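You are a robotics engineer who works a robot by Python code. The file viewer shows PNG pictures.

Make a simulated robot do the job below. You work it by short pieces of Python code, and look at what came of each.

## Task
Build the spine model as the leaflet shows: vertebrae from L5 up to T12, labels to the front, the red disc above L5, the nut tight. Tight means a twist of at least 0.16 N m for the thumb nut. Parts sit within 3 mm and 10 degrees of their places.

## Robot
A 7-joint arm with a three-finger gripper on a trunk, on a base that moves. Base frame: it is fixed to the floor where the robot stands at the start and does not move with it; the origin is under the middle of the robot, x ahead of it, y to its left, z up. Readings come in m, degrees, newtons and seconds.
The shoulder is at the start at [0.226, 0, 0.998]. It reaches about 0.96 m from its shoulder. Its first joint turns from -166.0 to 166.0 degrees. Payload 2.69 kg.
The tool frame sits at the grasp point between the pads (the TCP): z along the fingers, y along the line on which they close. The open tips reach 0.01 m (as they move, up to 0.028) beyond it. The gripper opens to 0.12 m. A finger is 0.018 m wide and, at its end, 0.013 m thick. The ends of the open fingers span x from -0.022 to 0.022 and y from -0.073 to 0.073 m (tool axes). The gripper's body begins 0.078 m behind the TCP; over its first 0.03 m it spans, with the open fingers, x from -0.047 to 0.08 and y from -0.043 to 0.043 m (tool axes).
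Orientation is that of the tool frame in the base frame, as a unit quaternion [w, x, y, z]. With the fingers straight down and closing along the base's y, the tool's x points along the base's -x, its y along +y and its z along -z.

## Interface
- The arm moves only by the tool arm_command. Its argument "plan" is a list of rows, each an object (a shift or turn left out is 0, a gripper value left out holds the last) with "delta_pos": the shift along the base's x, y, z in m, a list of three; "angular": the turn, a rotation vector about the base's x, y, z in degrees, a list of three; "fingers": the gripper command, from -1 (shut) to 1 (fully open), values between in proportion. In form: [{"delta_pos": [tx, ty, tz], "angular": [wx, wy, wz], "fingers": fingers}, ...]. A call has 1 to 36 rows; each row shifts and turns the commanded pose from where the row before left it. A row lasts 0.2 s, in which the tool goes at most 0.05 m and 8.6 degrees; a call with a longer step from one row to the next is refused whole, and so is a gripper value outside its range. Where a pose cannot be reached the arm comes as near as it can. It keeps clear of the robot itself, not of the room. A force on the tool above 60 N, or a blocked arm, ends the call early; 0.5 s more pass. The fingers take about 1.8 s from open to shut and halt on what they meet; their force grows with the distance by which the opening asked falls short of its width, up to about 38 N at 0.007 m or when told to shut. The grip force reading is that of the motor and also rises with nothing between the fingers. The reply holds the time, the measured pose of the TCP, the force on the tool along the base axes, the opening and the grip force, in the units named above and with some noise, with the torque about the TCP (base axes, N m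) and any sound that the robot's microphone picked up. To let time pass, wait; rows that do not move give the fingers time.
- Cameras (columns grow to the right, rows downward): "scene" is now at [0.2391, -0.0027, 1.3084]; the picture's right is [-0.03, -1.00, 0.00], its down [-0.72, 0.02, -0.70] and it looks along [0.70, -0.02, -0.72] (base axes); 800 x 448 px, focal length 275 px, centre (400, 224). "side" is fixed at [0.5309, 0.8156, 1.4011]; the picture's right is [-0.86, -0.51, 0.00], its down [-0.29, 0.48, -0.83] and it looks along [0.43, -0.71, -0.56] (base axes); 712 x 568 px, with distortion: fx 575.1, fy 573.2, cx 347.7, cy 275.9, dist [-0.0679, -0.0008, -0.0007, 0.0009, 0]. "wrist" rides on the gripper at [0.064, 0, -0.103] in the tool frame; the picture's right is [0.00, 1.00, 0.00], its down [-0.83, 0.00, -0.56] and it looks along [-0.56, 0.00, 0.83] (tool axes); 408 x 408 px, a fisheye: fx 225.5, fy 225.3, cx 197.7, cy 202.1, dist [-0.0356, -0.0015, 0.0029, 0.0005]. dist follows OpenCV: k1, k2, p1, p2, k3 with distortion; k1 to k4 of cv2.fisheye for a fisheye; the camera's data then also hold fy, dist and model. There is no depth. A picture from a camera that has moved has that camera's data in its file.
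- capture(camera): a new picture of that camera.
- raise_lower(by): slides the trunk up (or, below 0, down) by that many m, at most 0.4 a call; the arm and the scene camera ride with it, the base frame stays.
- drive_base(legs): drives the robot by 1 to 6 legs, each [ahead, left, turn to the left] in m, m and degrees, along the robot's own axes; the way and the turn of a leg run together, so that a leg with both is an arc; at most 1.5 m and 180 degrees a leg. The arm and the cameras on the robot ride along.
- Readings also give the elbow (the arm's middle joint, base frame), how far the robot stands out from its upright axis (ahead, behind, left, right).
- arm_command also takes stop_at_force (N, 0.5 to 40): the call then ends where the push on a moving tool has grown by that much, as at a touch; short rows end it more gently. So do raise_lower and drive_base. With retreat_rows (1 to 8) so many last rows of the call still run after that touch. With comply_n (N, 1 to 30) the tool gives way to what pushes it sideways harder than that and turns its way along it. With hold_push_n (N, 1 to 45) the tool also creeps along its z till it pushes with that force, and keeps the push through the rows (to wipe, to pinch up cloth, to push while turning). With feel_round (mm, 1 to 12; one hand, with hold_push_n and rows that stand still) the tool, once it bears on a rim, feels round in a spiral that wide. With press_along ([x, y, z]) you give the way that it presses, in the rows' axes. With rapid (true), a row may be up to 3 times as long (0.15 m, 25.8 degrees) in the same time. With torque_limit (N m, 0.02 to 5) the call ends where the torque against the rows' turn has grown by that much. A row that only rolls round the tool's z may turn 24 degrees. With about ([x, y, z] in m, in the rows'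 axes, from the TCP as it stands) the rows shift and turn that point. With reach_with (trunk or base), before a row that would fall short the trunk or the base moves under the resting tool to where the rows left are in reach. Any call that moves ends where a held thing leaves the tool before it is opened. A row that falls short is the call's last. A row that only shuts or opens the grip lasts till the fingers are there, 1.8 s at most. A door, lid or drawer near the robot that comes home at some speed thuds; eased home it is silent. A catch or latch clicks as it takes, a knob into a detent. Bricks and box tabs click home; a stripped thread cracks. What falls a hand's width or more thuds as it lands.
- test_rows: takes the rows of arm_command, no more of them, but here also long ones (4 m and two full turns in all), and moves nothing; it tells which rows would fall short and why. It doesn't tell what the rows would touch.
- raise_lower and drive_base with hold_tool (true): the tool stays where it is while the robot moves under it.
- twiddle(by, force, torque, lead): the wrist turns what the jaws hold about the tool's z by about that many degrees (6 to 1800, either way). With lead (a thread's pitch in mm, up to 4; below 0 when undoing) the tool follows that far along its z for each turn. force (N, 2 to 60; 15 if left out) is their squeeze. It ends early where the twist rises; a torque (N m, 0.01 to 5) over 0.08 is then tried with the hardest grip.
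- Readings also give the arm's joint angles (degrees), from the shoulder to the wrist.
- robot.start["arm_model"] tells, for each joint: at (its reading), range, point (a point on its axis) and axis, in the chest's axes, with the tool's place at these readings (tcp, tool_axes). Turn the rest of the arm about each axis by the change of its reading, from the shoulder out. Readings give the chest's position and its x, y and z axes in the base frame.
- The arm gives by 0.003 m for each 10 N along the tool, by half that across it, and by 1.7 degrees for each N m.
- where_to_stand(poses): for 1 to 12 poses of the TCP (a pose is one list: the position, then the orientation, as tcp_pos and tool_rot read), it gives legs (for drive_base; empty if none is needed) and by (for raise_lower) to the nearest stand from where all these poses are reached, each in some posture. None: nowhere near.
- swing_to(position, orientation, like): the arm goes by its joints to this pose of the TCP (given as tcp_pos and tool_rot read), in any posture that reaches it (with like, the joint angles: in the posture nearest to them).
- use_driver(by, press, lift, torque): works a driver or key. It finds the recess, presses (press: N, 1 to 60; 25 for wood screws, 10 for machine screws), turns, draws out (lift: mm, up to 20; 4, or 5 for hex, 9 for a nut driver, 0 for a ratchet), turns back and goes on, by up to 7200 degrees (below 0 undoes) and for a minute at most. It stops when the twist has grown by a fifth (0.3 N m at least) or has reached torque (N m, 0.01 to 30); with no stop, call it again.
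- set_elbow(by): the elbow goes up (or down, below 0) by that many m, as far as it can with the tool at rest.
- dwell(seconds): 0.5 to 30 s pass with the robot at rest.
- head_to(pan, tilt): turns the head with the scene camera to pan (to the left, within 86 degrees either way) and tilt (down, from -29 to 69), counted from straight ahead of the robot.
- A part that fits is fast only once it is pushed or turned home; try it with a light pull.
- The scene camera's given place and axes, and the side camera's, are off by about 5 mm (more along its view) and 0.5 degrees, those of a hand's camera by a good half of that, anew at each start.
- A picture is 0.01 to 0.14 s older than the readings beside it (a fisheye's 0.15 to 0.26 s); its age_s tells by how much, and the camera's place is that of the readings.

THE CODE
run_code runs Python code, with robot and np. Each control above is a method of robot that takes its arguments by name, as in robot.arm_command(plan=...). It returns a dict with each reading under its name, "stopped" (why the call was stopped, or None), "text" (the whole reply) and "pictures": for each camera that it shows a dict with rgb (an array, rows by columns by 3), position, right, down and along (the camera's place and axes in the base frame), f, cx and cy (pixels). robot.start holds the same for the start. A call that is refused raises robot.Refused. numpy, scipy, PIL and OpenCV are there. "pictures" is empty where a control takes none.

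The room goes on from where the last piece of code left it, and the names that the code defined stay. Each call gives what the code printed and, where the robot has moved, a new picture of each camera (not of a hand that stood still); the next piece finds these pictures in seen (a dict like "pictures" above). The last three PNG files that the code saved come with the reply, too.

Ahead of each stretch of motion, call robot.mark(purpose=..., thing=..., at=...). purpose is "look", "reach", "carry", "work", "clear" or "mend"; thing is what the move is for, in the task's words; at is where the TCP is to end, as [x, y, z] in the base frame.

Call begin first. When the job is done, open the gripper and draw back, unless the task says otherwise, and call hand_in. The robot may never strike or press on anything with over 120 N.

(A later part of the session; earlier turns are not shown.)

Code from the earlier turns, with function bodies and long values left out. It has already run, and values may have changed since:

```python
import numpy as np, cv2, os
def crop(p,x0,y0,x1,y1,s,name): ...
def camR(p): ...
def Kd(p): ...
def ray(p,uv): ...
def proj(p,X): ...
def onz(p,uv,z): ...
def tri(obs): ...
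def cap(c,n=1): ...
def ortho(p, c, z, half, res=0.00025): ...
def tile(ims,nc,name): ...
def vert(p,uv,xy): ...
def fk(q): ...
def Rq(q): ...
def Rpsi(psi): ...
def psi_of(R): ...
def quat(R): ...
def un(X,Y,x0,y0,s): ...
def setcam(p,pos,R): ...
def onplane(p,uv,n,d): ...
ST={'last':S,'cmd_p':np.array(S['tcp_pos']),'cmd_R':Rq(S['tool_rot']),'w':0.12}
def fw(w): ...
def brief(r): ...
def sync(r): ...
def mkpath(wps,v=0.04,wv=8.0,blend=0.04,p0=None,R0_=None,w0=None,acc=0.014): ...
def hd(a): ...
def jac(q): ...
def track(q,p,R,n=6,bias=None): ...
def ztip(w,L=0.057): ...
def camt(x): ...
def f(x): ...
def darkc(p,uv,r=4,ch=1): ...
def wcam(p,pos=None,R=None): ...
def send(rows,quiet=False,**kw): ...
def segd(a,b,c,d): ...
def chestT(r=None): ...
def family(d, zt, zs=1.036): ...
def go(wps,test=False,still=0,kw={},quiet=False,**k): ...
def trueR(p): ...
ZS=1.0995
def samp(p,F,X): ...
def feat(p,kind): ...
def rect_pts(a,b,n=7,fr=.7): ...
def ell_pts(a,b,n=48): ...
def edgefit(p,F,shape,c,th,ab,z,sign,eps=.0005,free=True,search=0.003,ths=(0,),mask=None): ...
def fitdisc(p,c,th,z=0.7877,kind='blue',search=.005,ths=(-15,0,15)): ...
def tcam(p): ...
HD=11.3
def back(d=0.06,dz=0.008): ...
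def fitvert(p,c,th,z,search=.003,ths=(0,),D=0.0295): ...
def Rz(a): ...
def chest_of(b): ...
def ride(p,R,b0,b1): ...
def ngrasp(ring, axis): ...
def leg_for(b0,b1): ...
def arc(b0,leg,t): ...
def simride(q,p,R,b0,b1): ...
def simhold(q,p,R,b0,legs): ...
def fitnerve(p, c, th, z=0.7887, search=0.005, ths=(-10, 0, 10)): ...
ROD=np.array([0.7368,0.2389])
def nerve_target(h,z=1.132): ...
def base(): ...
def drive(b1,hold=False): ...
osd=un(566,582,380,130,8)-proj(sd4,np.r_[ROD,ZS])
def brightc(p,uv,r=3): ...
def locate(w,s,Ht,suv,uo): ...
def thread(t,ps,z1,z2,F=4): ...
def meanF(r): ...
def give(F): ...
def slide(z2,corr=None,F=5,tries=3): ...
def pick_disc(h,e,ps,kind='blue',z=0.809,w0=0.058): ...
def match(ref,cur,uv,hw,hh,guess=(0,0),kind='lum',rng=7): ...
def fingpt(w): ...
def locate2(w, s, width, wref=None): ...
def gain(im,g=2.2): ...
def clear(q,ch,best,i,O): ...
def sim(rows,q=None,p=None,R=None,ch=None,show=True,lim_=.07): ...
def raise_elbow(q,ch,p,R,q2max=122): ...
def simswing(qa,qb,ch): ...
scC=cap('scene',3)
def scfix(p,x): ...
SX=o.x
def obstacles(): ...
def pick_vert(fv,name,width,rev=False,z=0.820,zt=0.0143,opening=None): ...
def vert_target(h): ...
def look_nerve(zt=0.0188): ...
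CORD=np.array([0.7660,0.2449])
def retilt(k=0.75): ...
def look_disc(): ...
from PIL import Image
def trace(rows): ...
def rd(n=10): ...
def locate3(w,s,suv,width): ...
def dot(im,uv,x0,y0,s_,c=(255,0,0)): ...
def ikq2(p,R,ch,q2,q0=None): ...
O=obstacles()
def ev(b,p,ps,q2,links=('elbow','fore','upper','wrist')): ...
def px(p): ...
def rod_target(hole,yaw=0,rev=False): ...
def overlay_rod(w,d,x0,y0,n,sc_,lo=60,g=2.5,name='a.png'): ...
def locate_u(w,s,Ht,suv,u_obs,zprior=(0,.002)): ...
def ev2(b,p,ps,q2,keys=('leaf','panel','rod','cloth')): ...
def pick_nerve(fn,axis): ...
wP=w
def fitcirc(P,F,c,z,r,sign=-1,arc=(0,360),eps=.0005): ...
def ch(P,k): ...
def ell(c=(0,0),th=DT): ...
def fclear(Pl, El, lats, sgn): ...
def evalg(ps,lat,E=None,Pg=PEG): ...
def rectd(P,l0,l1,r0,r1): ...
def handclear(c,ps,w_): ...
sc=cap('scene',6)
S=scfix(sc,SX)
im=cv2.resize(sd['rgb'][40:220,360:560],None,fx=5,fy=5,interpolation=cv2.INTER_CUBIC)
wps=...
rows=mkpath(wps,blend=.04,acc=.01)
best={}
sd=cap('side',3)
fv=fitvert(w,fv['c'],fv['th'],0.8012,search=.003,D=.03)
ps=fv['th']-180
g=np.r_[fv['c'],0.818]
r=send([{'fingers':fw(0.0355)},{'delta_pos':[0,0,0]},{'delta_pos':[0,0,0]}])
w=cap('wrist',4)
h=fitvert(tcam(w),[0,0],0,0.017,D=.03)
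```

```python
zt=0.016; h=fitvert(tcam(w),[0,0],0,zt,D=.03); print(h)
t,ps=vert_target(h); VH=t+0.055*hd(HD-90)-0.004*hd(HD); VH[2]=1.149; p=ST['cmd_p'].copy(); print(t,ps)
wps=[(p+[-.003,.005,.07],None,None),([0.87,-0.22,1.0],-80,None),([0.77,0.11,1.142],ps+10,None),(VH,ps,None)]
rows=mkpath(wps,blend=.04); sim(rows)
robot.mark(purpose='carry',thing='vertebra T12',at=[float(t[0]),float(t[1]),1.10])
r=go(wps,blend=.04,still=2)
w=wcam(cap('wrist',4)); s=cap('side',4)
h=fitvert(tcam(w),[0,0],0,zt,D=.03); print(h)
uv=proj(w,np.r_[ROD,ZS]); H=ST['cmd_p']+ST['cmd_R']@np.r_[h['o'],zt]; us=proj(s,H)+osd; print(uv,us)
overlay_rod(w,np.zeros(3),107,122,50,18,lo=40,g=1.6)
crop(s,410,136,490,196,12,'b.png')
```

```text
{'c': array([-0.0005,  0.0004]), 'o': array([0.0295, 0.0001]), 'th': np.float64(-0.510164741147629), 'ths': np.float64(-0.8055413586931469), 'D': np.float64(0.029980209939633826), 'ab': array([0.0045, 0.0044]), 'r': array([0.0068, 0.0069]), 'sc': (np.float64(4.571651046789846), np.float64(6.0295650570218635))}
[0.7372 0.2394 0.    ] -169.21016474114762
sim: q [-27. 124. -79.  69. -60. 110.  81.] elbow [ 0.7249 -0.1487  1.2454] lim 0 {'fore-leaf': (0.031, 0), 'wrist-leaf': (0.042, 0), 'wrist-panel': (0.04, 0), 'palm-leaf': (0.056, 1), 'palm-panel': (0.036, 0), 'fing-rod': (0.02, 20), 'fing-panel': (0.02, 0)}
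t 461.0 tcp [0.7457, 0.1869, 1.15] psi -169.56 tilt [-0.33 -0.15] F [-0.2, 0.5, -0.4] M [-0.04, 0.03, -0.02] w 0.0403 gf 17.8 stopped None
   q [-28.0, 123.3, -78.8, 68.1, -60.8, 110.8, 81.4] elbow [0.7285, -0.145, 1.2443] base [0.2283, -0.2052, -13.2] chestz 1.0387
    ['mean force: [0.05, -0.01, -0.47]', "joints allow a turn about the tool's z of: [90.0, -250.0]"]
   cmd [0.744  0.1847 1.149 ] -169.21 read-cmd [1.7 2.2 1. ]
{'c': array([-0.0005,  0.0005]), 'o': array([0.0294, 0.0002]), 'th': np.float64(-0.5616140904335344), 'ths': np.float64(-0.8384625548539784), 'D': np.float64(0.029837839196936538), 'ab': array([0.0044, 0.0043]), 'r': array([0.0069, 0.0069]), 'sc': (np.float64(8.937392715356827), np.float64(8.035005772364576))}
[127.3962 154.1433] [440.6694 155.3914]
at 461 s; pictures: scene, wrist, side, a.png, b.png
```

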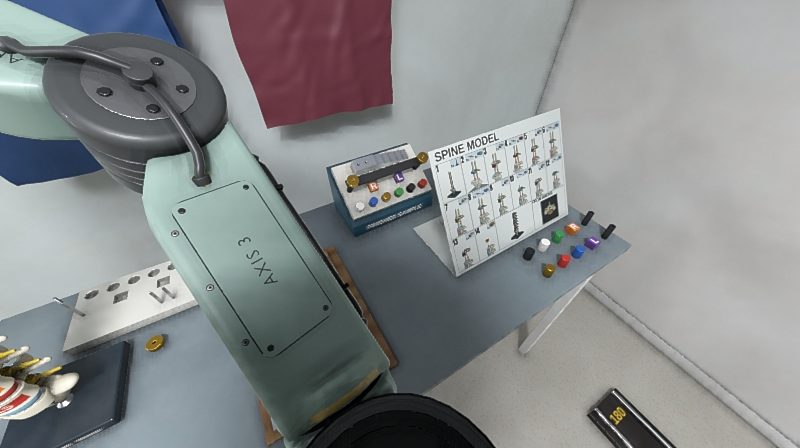

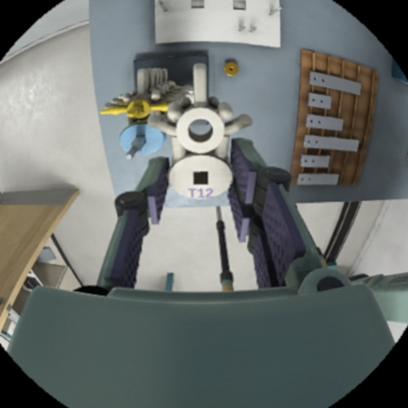

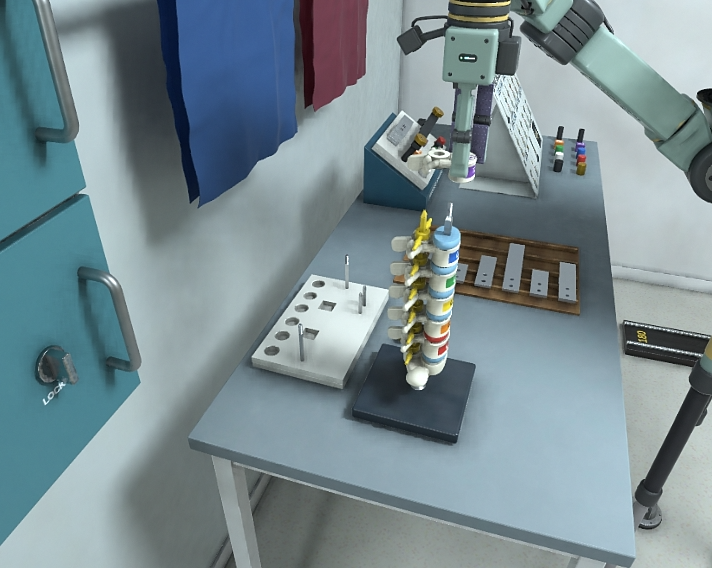

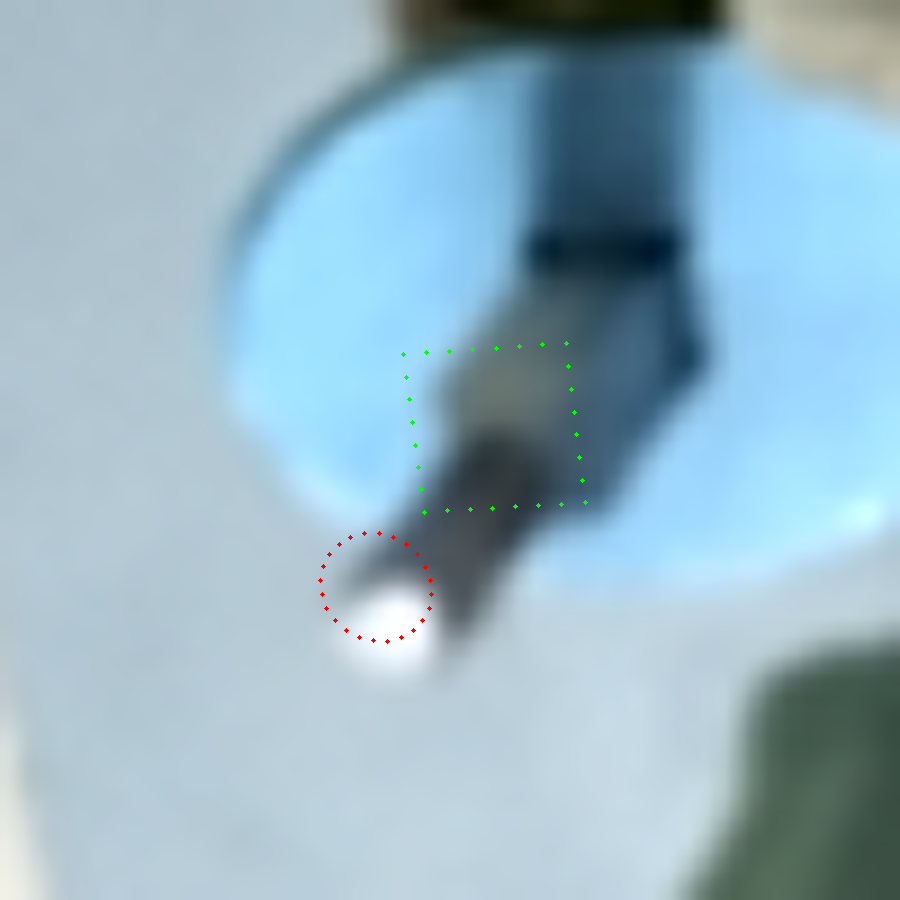

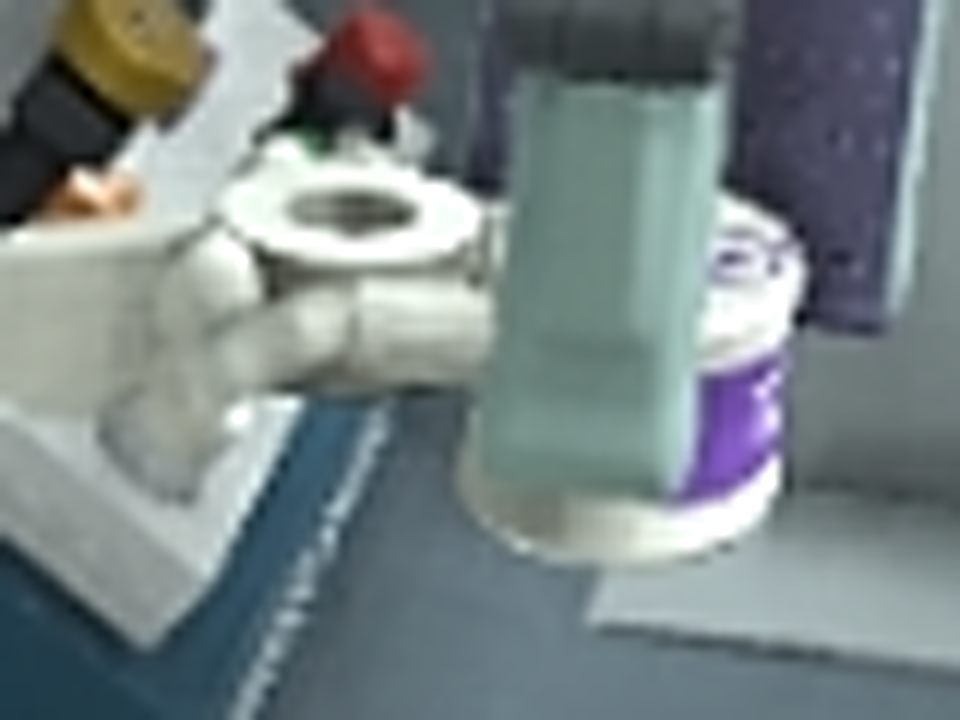

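```python
d=locate(w,s,np.r_[h['o'],zt],np.array([128.2,156.7]),np.array([439.0,153.1])); assert np.abs(d).max()<.006
ST['cmd_p']=ST['cmd_p']+d; t,ps=vert_target(h); print(t,ps)
robot.mark(purpose='carry',thing='vertebra T12',at=[float(t[0]),float(t[1]),1.099])
r=go([([t[0],t[1],1.149],ps+.3,None),([t[0],t[1],1.0985],ps+.3,None)],v=0.005,blend=.003,still=2,kw=dict(stop_at_force=4.5))
crop(cap('side',2),380,150,500,290,6,'a.png'); crop(cap('wrist',3),140,90,260,230,6,'b.png')
```

```text
offset mm [2.8917 0.0797 2.2788] res [-0.091  -0.2506 -0.3909  0.0889]
[0.7372 0.2394 0.    ] -169.2616140904335
t 465.9 tcp [0.7354, 0.2402, 1.0996] psi -169.45 tilt [-0.33 -0.15] F [-0.9, -0.3, 2.7] M [-0.02, 0.02, -0.01] w 0.0403 gf 18.2 stopped None
   q [-35.9, 119.2, -84.3, 64.9, -64.6, 106.6, 82.4] elbow [0.7225, -0.1008, 1.2175] base [0.2283, -0.2052, -13.2] chestz 1.0387
    ['mean force: [0.08, -0.46, 2.37]', "joints allow a turn about the tool's z of: [90.0, -250.0]"]
   cmd [0.7372 0.2394 1.0985] -168.96 read-cmd [-1.8  0.8  1.1]
at 466 s; pictures: scene, wrist, side, a.png, b.png
```

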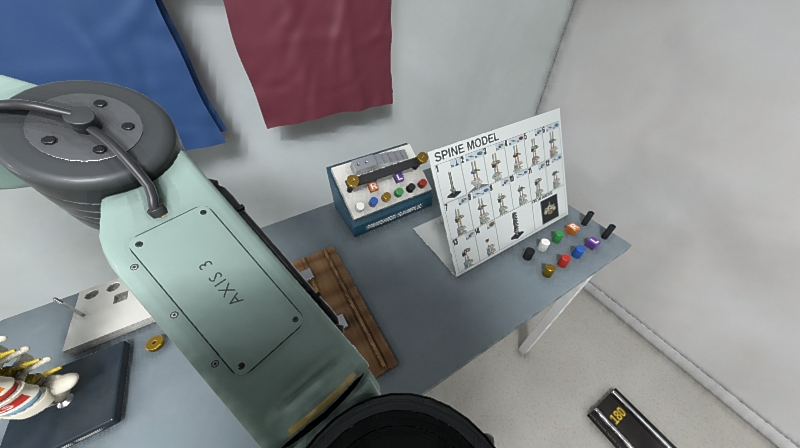

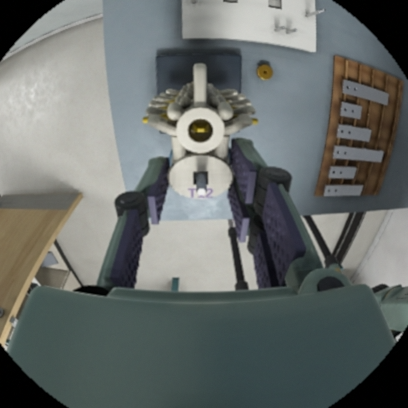

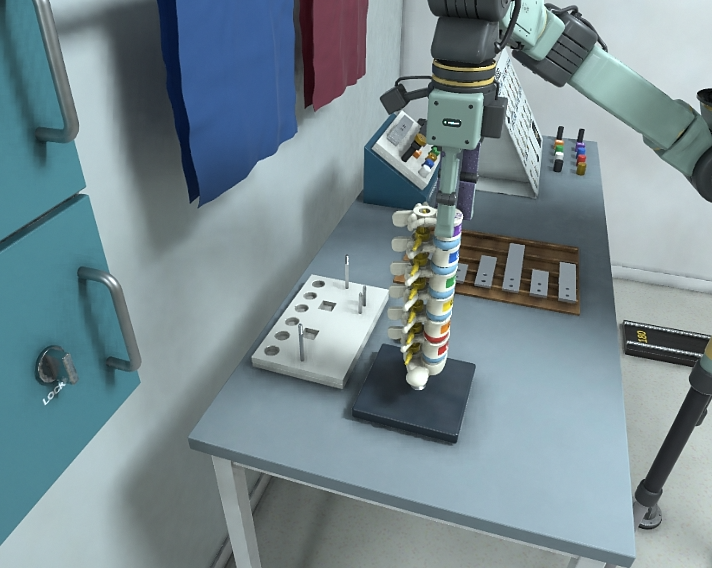

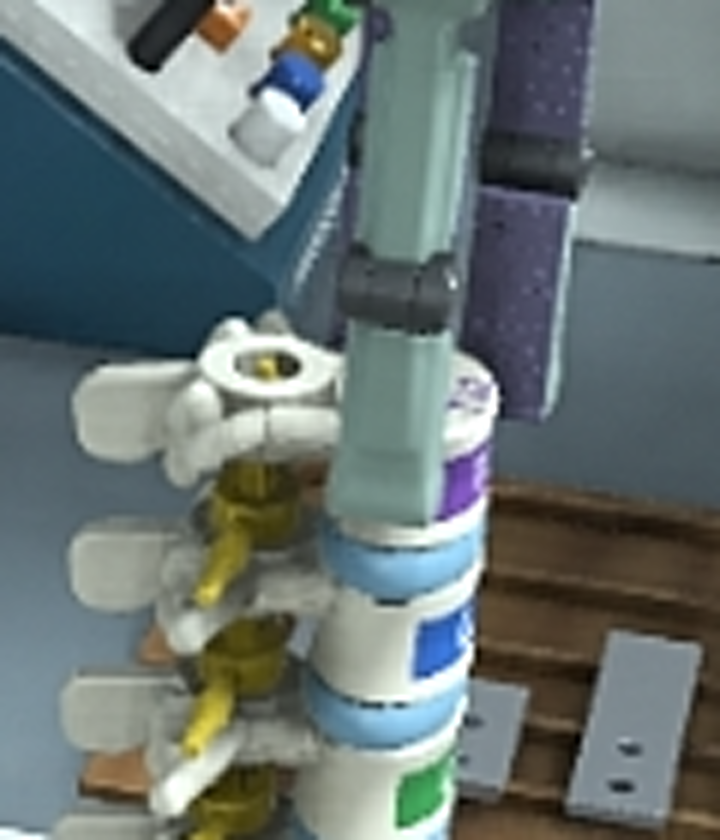

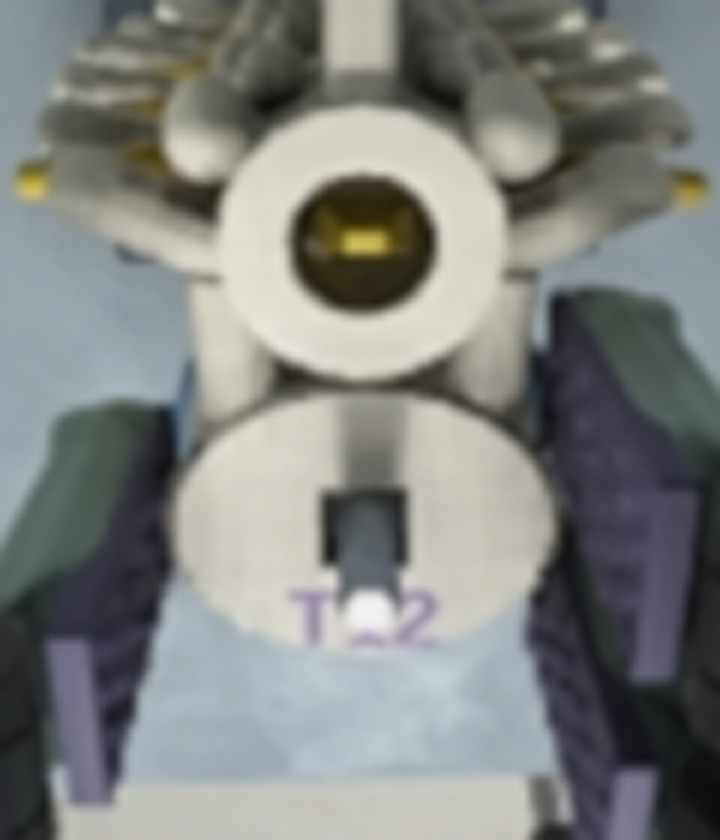

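```python
wT=wcam(cap('wrist',5)); sT=cap('side',5); sc=cap('scene',6); S=scfix(sc,SX)
tile([ortho(P,[.825,.136],z,.08,res=.00025) for P in(wT,S) for z in(.7797,.7897)],2,'a.png')
P=wP; crop(gain(P['rgb'],1.2),290,40,408,300,5,'b.png')
SC=scfix(scC,SX); TL,TR,BL,BR=np.array([[.927,-.473,1.053],[1.026,-.887,1.053],[.783,-.512,.78],[.878,-.922,.78]])
u,v=np.meshgrid(np.linspace(-.02,1.02,1500),np.linspace(-.02,1.02,1080)); X=(TL*(1-u[...,None])+TR*u[...,None])*(1-v[...,None])+(BL*(1-u[...,None])+BR*u[...,None])*v[...,None]
uv=proj(S,X.reshape(-1,3)).astype(np.float32).reshape(1080,1500,2); Image.fromarray(cv2.remap(sc['rgb'],uv[...,0],uv[...,1],cv2.INTER_CUBIC)).save('c.png')
```

```text
at 466 s; pictures: a.png, b.png, c.png
```

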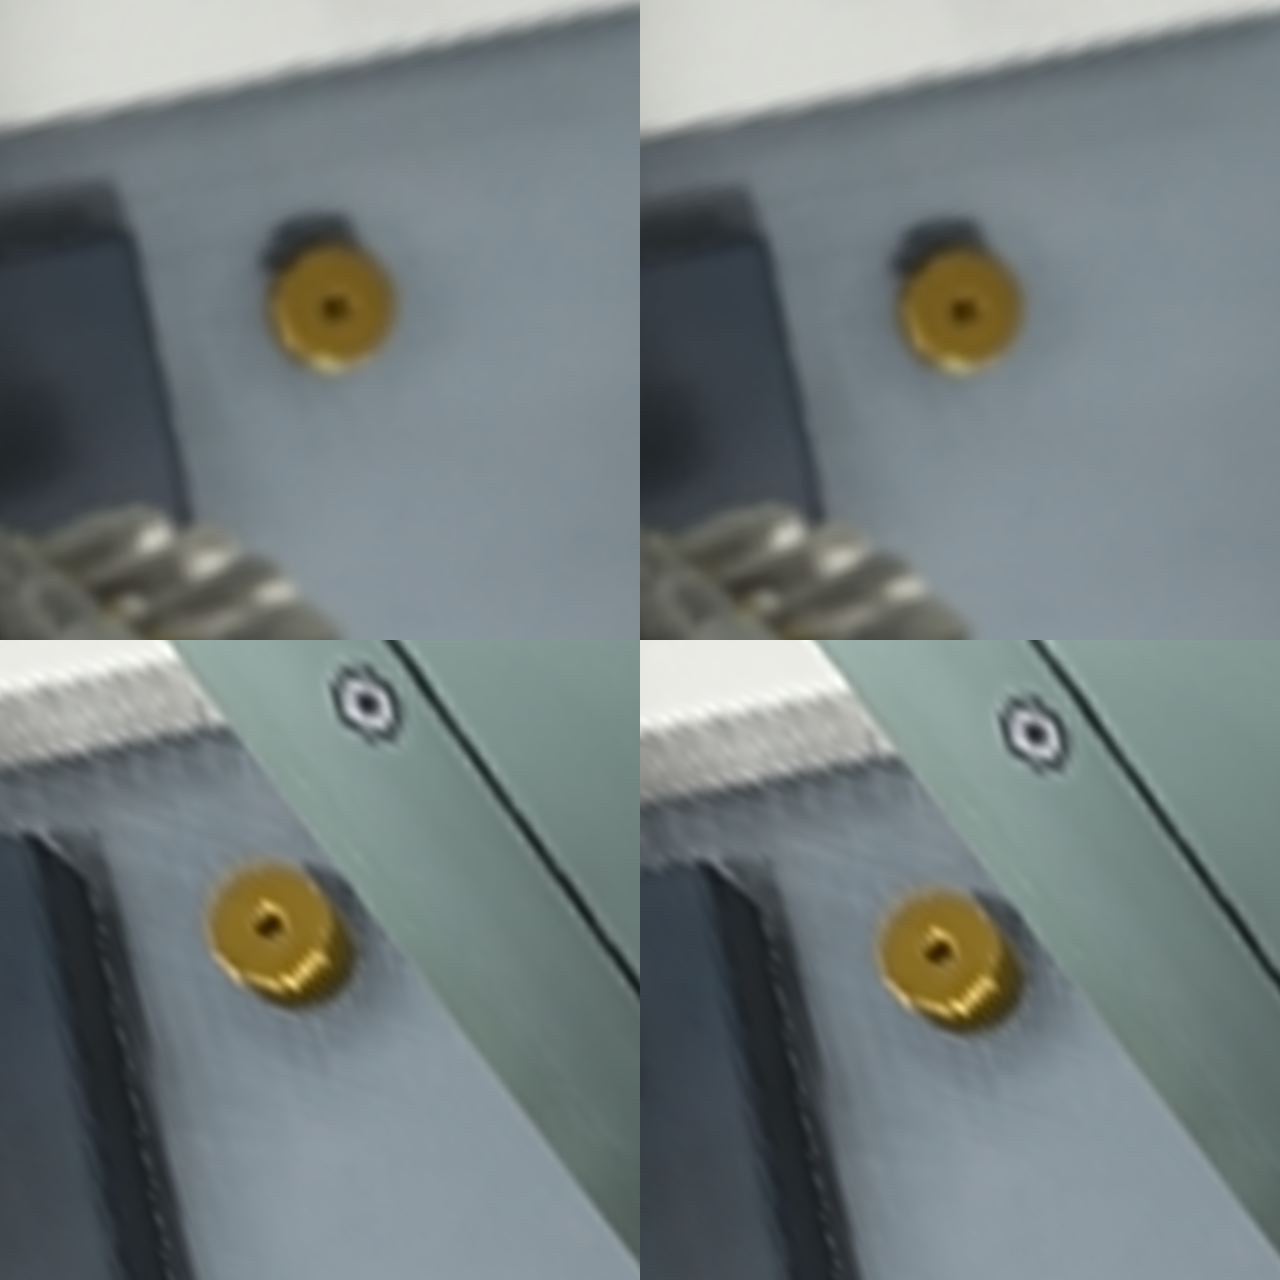

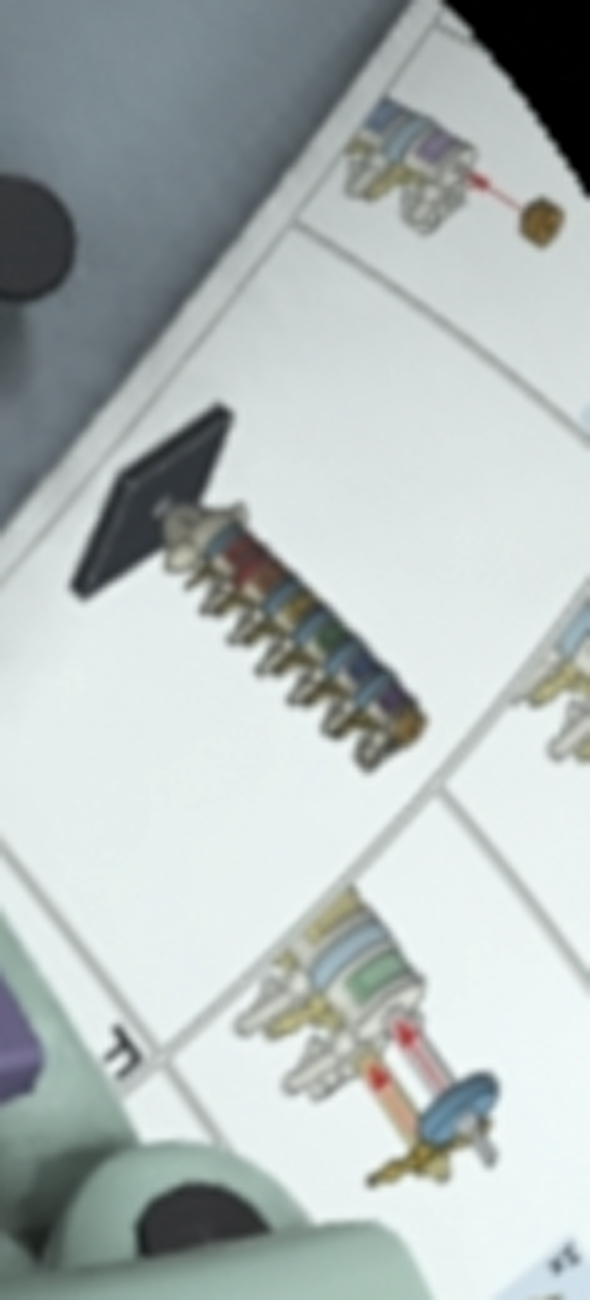

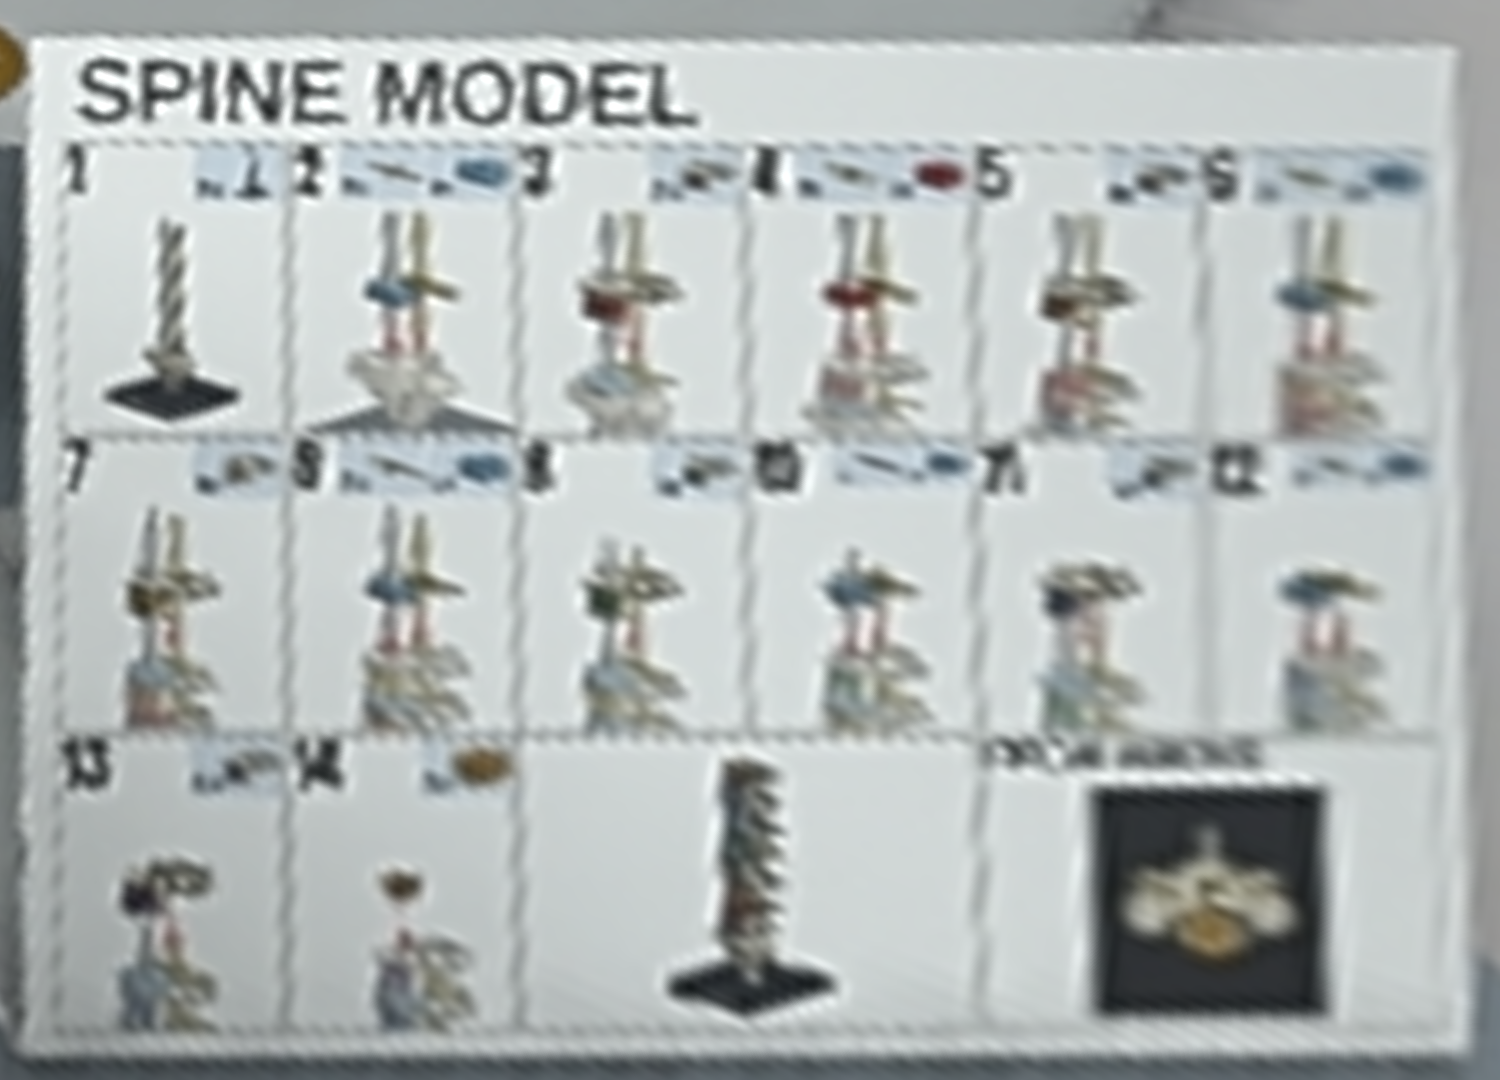

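```python
Ht_ref=wT
print(tri([(sT,np.array([364.,287.5])),(wT,np.array([294.,31.]))]),tri([(sT,np.array([360.,292.5])),(wT,np.array([281.,31.]))]))
p=ST['cmd_p'].copy(); N0=np.array([0.8265,0.133])
wps=[(p+[0,0,.042],None,None),([0.822,0.128,1.135],None,0.042),(np.r_[N0,0.95],-168.7,0.042),(np.r_[N0,0.868],-168.7,0.042)]
rows=mkpath(wps,w0=.052,blend=.02,acc=.012)
q=np.array(ST['last']['joint angles']); pp=p.copy(); RR=ST['cmd_R'].copy()
SP={'spine':[(np.r_[CORD+.042*hd(HD-90)[:2]+.008*hd(HD)[:2],.87],np.r_[CORD+.038*hd(HD-90)[:2]+.008*hd(HD)[:2],1.05],.003),(np.r_[CORD+.036*hd(HD)[:2],.87],np.r_[CORD+.036*hd(HD)[:2],1.083],.003)]}
for i,x in enumerate(rows+[{'delta_pos':[0,0,-.03]}]*2):
    q,pp,RR=sim([x],q,pp,RR,show=False); best={}; clear(q,chestT(),best,i,SP); print(i,np.round(pp,3),np.round(q),{k[0]:v[0] for k,v in best.items() if v[0]<.045})
```

```text
(array([0.9138, 0.1189, 0.8441]), [array([0.2, 0. ]), array([-0. , -0.2])]) (array([0.9046, 0.1436, 0.8516]), [array([1.8, 0.3]), array([-0.3, -1.7])])
0 [0.737 0.239 1.11 ] [-36. 120. -84.  63. -65. 108.  81.] {'fing': 0.02}
1 [0.739 0.238 1.132] [-38. 121. -84.  60. -64. 110.  80.] {'fing': 0.03}
2 [0.757 0.213 1.139] [-33. 122. -82.  62. -64. 110.  78.] {'fing': 0.03}
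3 [0.78  0.183 1.138] [-27. 122. -81.  66. -63. 110.  76.] {'fing': 0.039}
4 [0.803 0.153 1.136] [-22. 122. -79.  68. -63. 110.  74.] {}
5 [0.822 0.129 1.122] [-17. 120. -78.  72. -63. 109.  72.] {}
6 [0.823 0.129 1.085] [-15. 118. -79.  77. -65. 105.  74.] {}
7 [0.824 0.13  1.048] [-14. 115. -81.  82. -66. 102.  75.] {'fing': 0.039}
8 [0.825 0.131 1.01 ] [-13. 112. -83.  85. -68.  99.  77.] {'fing': 0.037}
9 [0.826 0.132 0.973] [-12. 110. -85.  88. -71.  95.  78.] {'palm': 0.037, 'fing': 0.036}
10 [0.826 0.133 0.935] [-12. 107. -87.  90. -73.  92.  79.] {'wrist': 0.039, 'palm': 0.033, 'fing': 0.035}
11 [0.826 0.133 0.902] [-12. 105. -90.  92. -75.  90.  79.] {'wrist': 0.037, 'palm': 0.033, 'fing': 0.034}
12 [0.826 0.133 0.879] [-12. 103. -91.  93. -77.  88.  80.] {'wrist': 0.037, 'palm': 0.032, 'fing': 0.034}
13 [0.826 0.133 0.868] [-12. 102. -92.  93. -78.  87.  80.] {'wrist': 0.036, 'palm': 0.032, 'fing': 0.034}
14 [0.826 0.133 0.838] [-12. 100. -95.  94. -80.  85.  80.] {'wrist': 0.036, 'palm': 0.031, 'fing': 0.034}
15 [0.826 0.133 0.808] [-12.  98. -97.  94. -82.  83.  81.] {'fore': 0.043, 'wrist': 0.035, 'palm': 0.031, 'fing': 0.034}
at 466 s; pictures: none, as the robot has not moved
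```

```python
robot.mark(purpose='clear',thing='vertebra T12',at=[float(x) for x in p+[0,0,.042]])
r=send([{'fingers':fw(0.046)},{'fingers':fw(0.052)},{'delta_pos':[0,0,0]}])
robot.mark(purpose='reach',thing='thumb nut',at=[0.8265,0.133,0.811])
wps=[(p+[0,0,.044],None,None),([0.822,0.128,1.138],None,0.042),(np.r_[N0,0.95],-168.7,0.042),(np.r_[N0,0.868],-168.7,0.042)]
r=go(wps,blend=.02,acc=.012,still=1)
w=wcam(cap('wrist',5)); wN=w; sN=cap('side',5)
Image.fromarray(gain(ortho(w,N0,0.7912,.04,res=.0001),1.3)).save('a.png'); crop(sN,340,170,480,400,4,'b.png')
```

```text
t 467.1 tcp [0.7359, 0.2405, 1.0966] psi -169.56 tilt [-0.33 -0.15] F [0.1, -0.5, -0.7] M [0.02, 0.04, 0.0] w 0.0519 gf 0.0 stopped None
   q [-35.9, 119.1, -84.4, 65.1, -64.6, 106.5, 82.6] elbow [0.7238, -0.1006, 1.217] base [0.2283, -0.2052, -13.2] chestz 1.0387
    ['mean force: [0.18, 0.23, 0.65]', "joints allow a turn about the tool's z of: [90.0, -250.0]"]
   cmd [0.7372 0.2394 1.0985] -168.96 read-cmd [-1.3  1.1 -1.9]
t 470.3 tcp [0.8267, 0.1351, 0.8667] psi -168.87 tilt [-0.54 -0.4 ] F [0.4, 0.2, 0.6] M [-0.01, -0.03, 0.02] w 0.0417 gf 0.2 stopped None
   q [-12.4, 102.2, -92.4, 92.5, -77.4, 87.5, 80.1] elbow [0.8008, -0.2258, 1.112] base [0.2283, -0.2052, -13.2] chestz 1.0383
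    ["joints allow a turn about the tool's z of: [100.0, -250.0]"]
   cmd [0.8265 0.133  0.868 ] -168.70 read-cmd [ 0.2  2.1 -1.3]
at 470 s; pictures: scene, wrist, side, a.png, b.png
```

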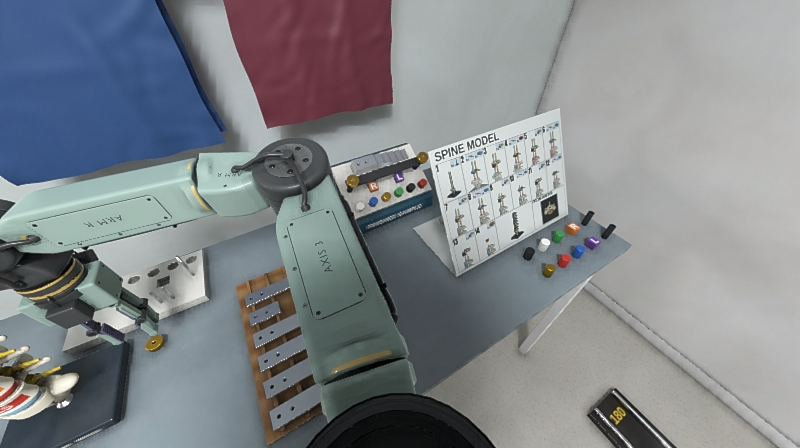

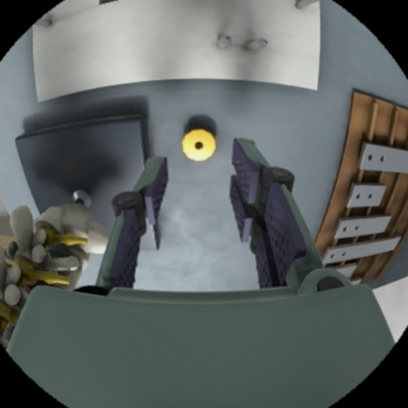

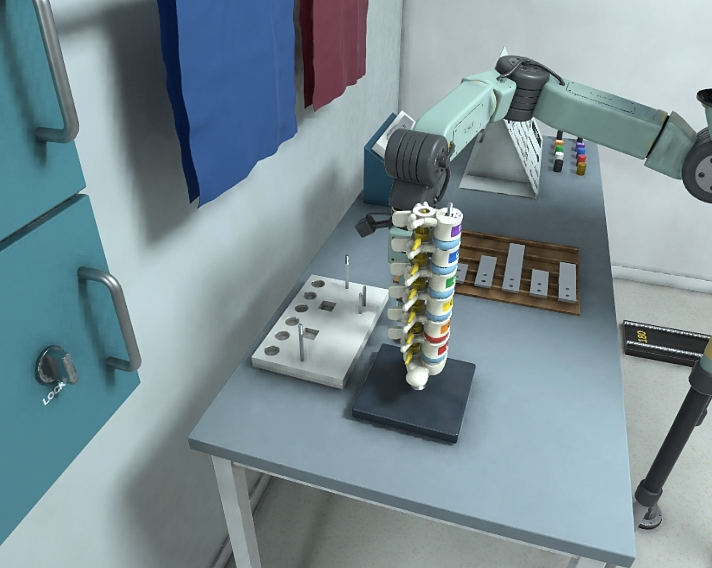

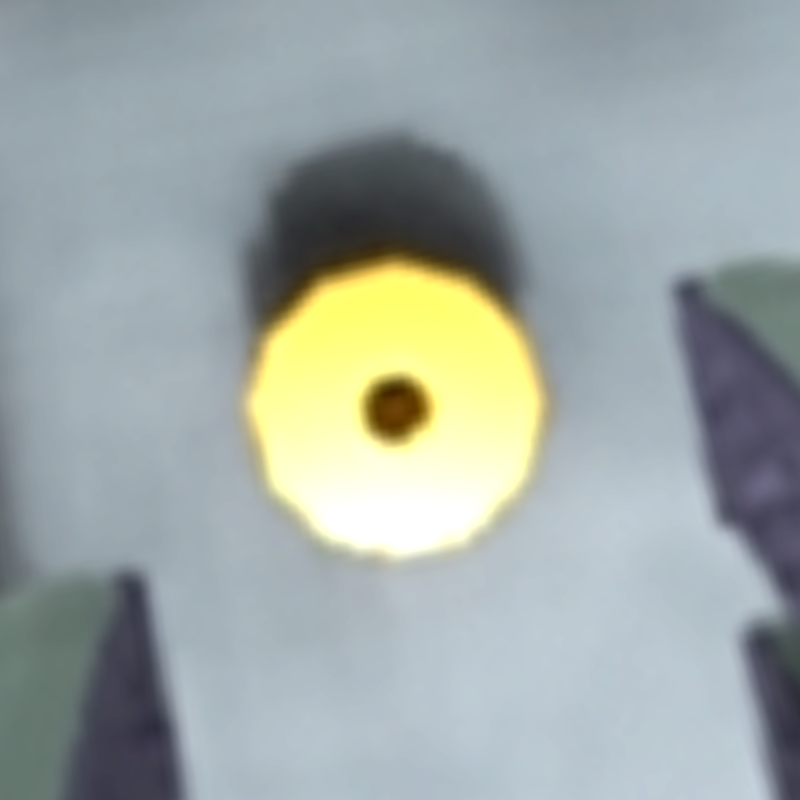

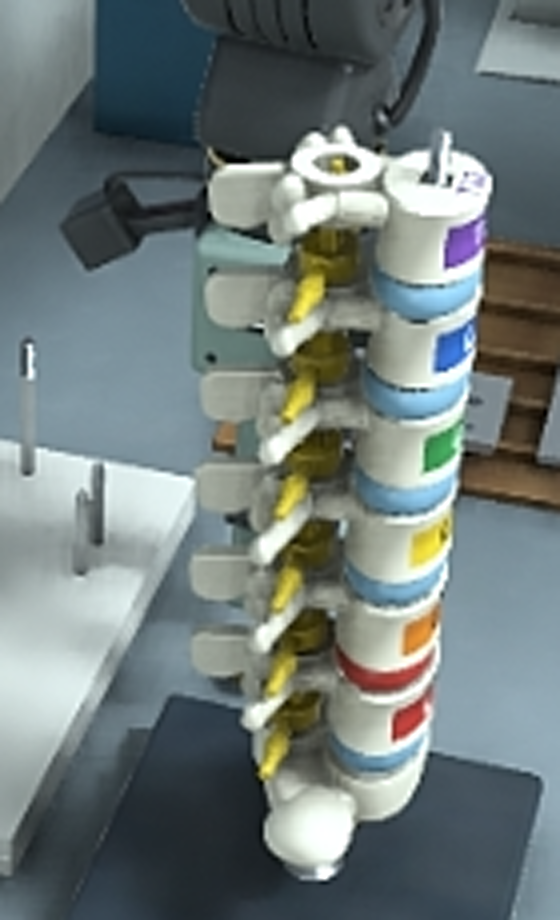

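```python
ST['cmd_p']=ST['cmd_p']+[0,0,-.0015]; w=wcam(wN)
cN,_=fitcirc(w,ch(w,'w'),[.8256,.1334],.790,.0032,sign=1); print(cN, fitcirc(w,ch(w,'w'),[.8256,.1334],.790,.015,arc=(60,300)))
g=np.r_[cN[:2]/1000,0.8105]
robot.mark(purpose='reach',thing='thumb nut',at=[float(x) for x in g])
r=go([(g+[0,0,.035],-168.7,None),(g,-168.7,None)],v=0.005,blend=.005,acc=.005,kw=dict(stop_at_force=4))
assert not r['stopped']
r=send([{'fingers':fw(0.0245)},{'delta_pos':[0,0,0]},{'delta_pos':[0,0,0]}])
w=cap('wrist',4); T=tcam(w); crop(w,140,120,260,220,8,'a.png')
for zt in(.019,.021,.023): print(zt,fitcirc(T,ch(T,'w'),[0,0],zt,.0032,sign=1))
```

```text
[825.69 133.43   3.23] (array([825.52, 133.39,  13.97]), np.float64(32.4))
t 473.2 tcp [0.8235, 0.1345, 0.8105] psi -168.86 tilt [-0.55 -0.28] F [0.0, 1.2, 0.1] M [0.0, 0.02, -0.01] w 0.0417 gf 0.0 stopped None
   q [-12.6, 98.3, -96.7, 93.7, -81.5, 83.1, 81.1] elbow [0.8037, -0.2227, 1.0836] base [0.2283, -0.2052, -13.2] chestz 1.0383
    ["joints allow a turn about the tool's z of: [90.0, -250.0]"]
   cmd [0.8257 0.1334 0.8105] -168.70 read-cmd [-2.2  1.1  0. ]
t 474.3 tcp [0.8235, 0.1344, 0.8104] psi -168.86 tilt [-0.55 -0.28] F [0.5, -0.2, -0.8] M [0.03, -0.05, -0.02] w 0.0276 gf 14.4 stopped None
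   q [-12.6, 98.3, -96.7, 93.7, -81.5, 83.1, 81.1] elbow [0.8037, -0.2227, 1.0836] base [0.2283, -0.2052, -13.2] chestz 1.0383
    ['mean force: [0.06, -0.02, -0.13]', "joints allow a turn about the tool's z of: [90.0, -250.0]"]
   cmd [0.8257 0.1334 0.8105] -168.70 read-cmd [-2.2  1.  -0.1]
0.019 (array([ 0.34, -0.17,  3.39]), np.float64(80.9))
0.021 (array([-0.67, -0.16,  3.44]), np.float64(79.8))
0.023 (array([-1.68, -0.15,  3.5 ]), np.float64(78.7))
at 474 s; pictures: scene, wrist, side, a.png
```

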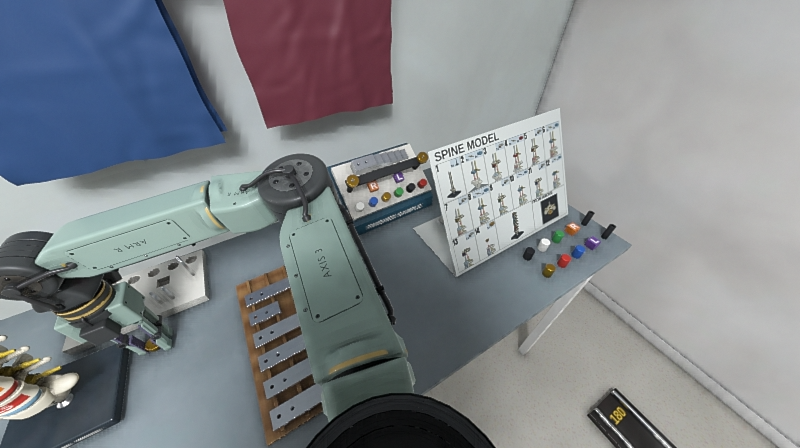

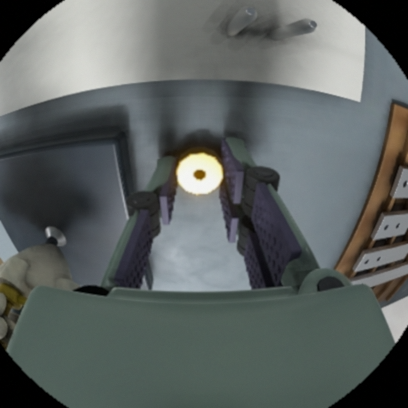

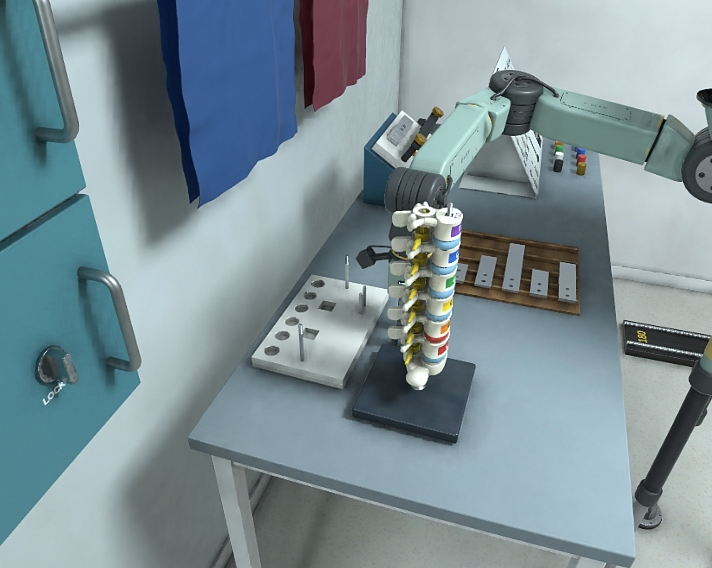

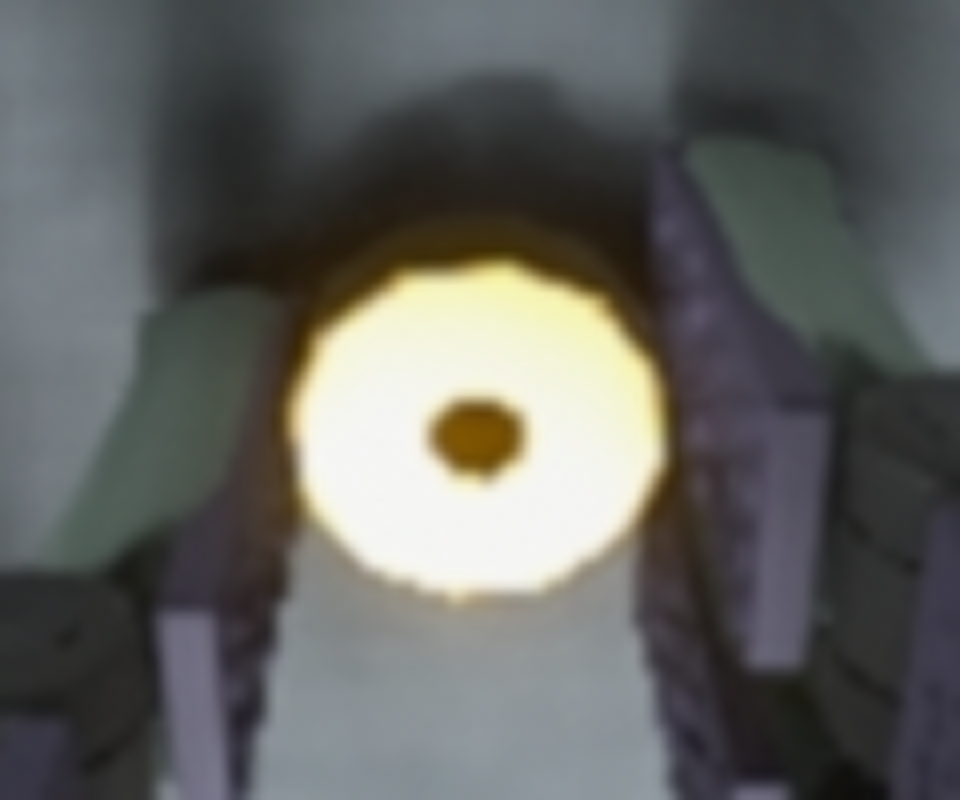

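```python
p=ST['cmd_p'].copy(); PN=HD-90; NH=np.r_[ROD,1.139]+0.030*hd(HD-90)
wps=[(np.r_[p[:2],1.03],-160,None),([0.795,0.155,1.137],-105,None),(NH,PN,None)]
rows=mkpath(wps,blend=.04); sim(rows)
robot.mark(purpose='carry',thing='thumb nut',at=[float(ROD[0]),float(ROD[1]),1.128])
r=go(wps,blend=.04,still=2)
w=wcam(cap('wrist',5)); s=cap('side',5); T=tcam(w)
print(fitcirc(T,ch(T,'w'),[0,0],.0197,.0032,sign=1))
print(proj(w,np.r_[ROD,ZS]),proj(s,ST['cmd_p']+ST['cmd_R']@[0,-.0002,.0197])+osd)
overlay_rod(w,np.zeros(3),160,95,100,9,lo=0,g=1.1); crop(s,415,155,490,230,12,'b.png')
```

```text
sim: q [-33. 117. -73.  65. -70. 115.  -7.] elbow [ 0.732  -0.1133  1.2115] lim 0 {'palm-rod': (0.069, 0), 'fing-rod': (-0.004, 17)}
t 478.6 tcp [0.7396, 0.2102, 1.1393] psi -78.97 tilt [ 0.44 -0.36] F [0.1, -0.3, -0.5] M [-0.07, -0.01, 0.0] w 0.0276 gf 14.5 stopped None
   q [-34.0, 117.3, -73.5, 65.1, -70.4, 115.3, -6.6] elbow [0.7304, -0.1122, 1.2127] base [0.2283, -0.2052, -13.2] chestz 1.0387
    ['mean force: [0.06, -0.03, -0.66]', "joints allow a turn about the tool's z of: [180.0, -160.0]"]
   cmd [0.7427 0.2095 1.139 ] -78.70 read-cmd [-3.1  0.7  0.3]
(array([-1.18, -0.11,  1.82]), np.float64(4.0))
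[199.4219 119.9994] [456.9556 176.6708]
at 479 s; pictures: scene, wrist, side, a.png, b.png
```

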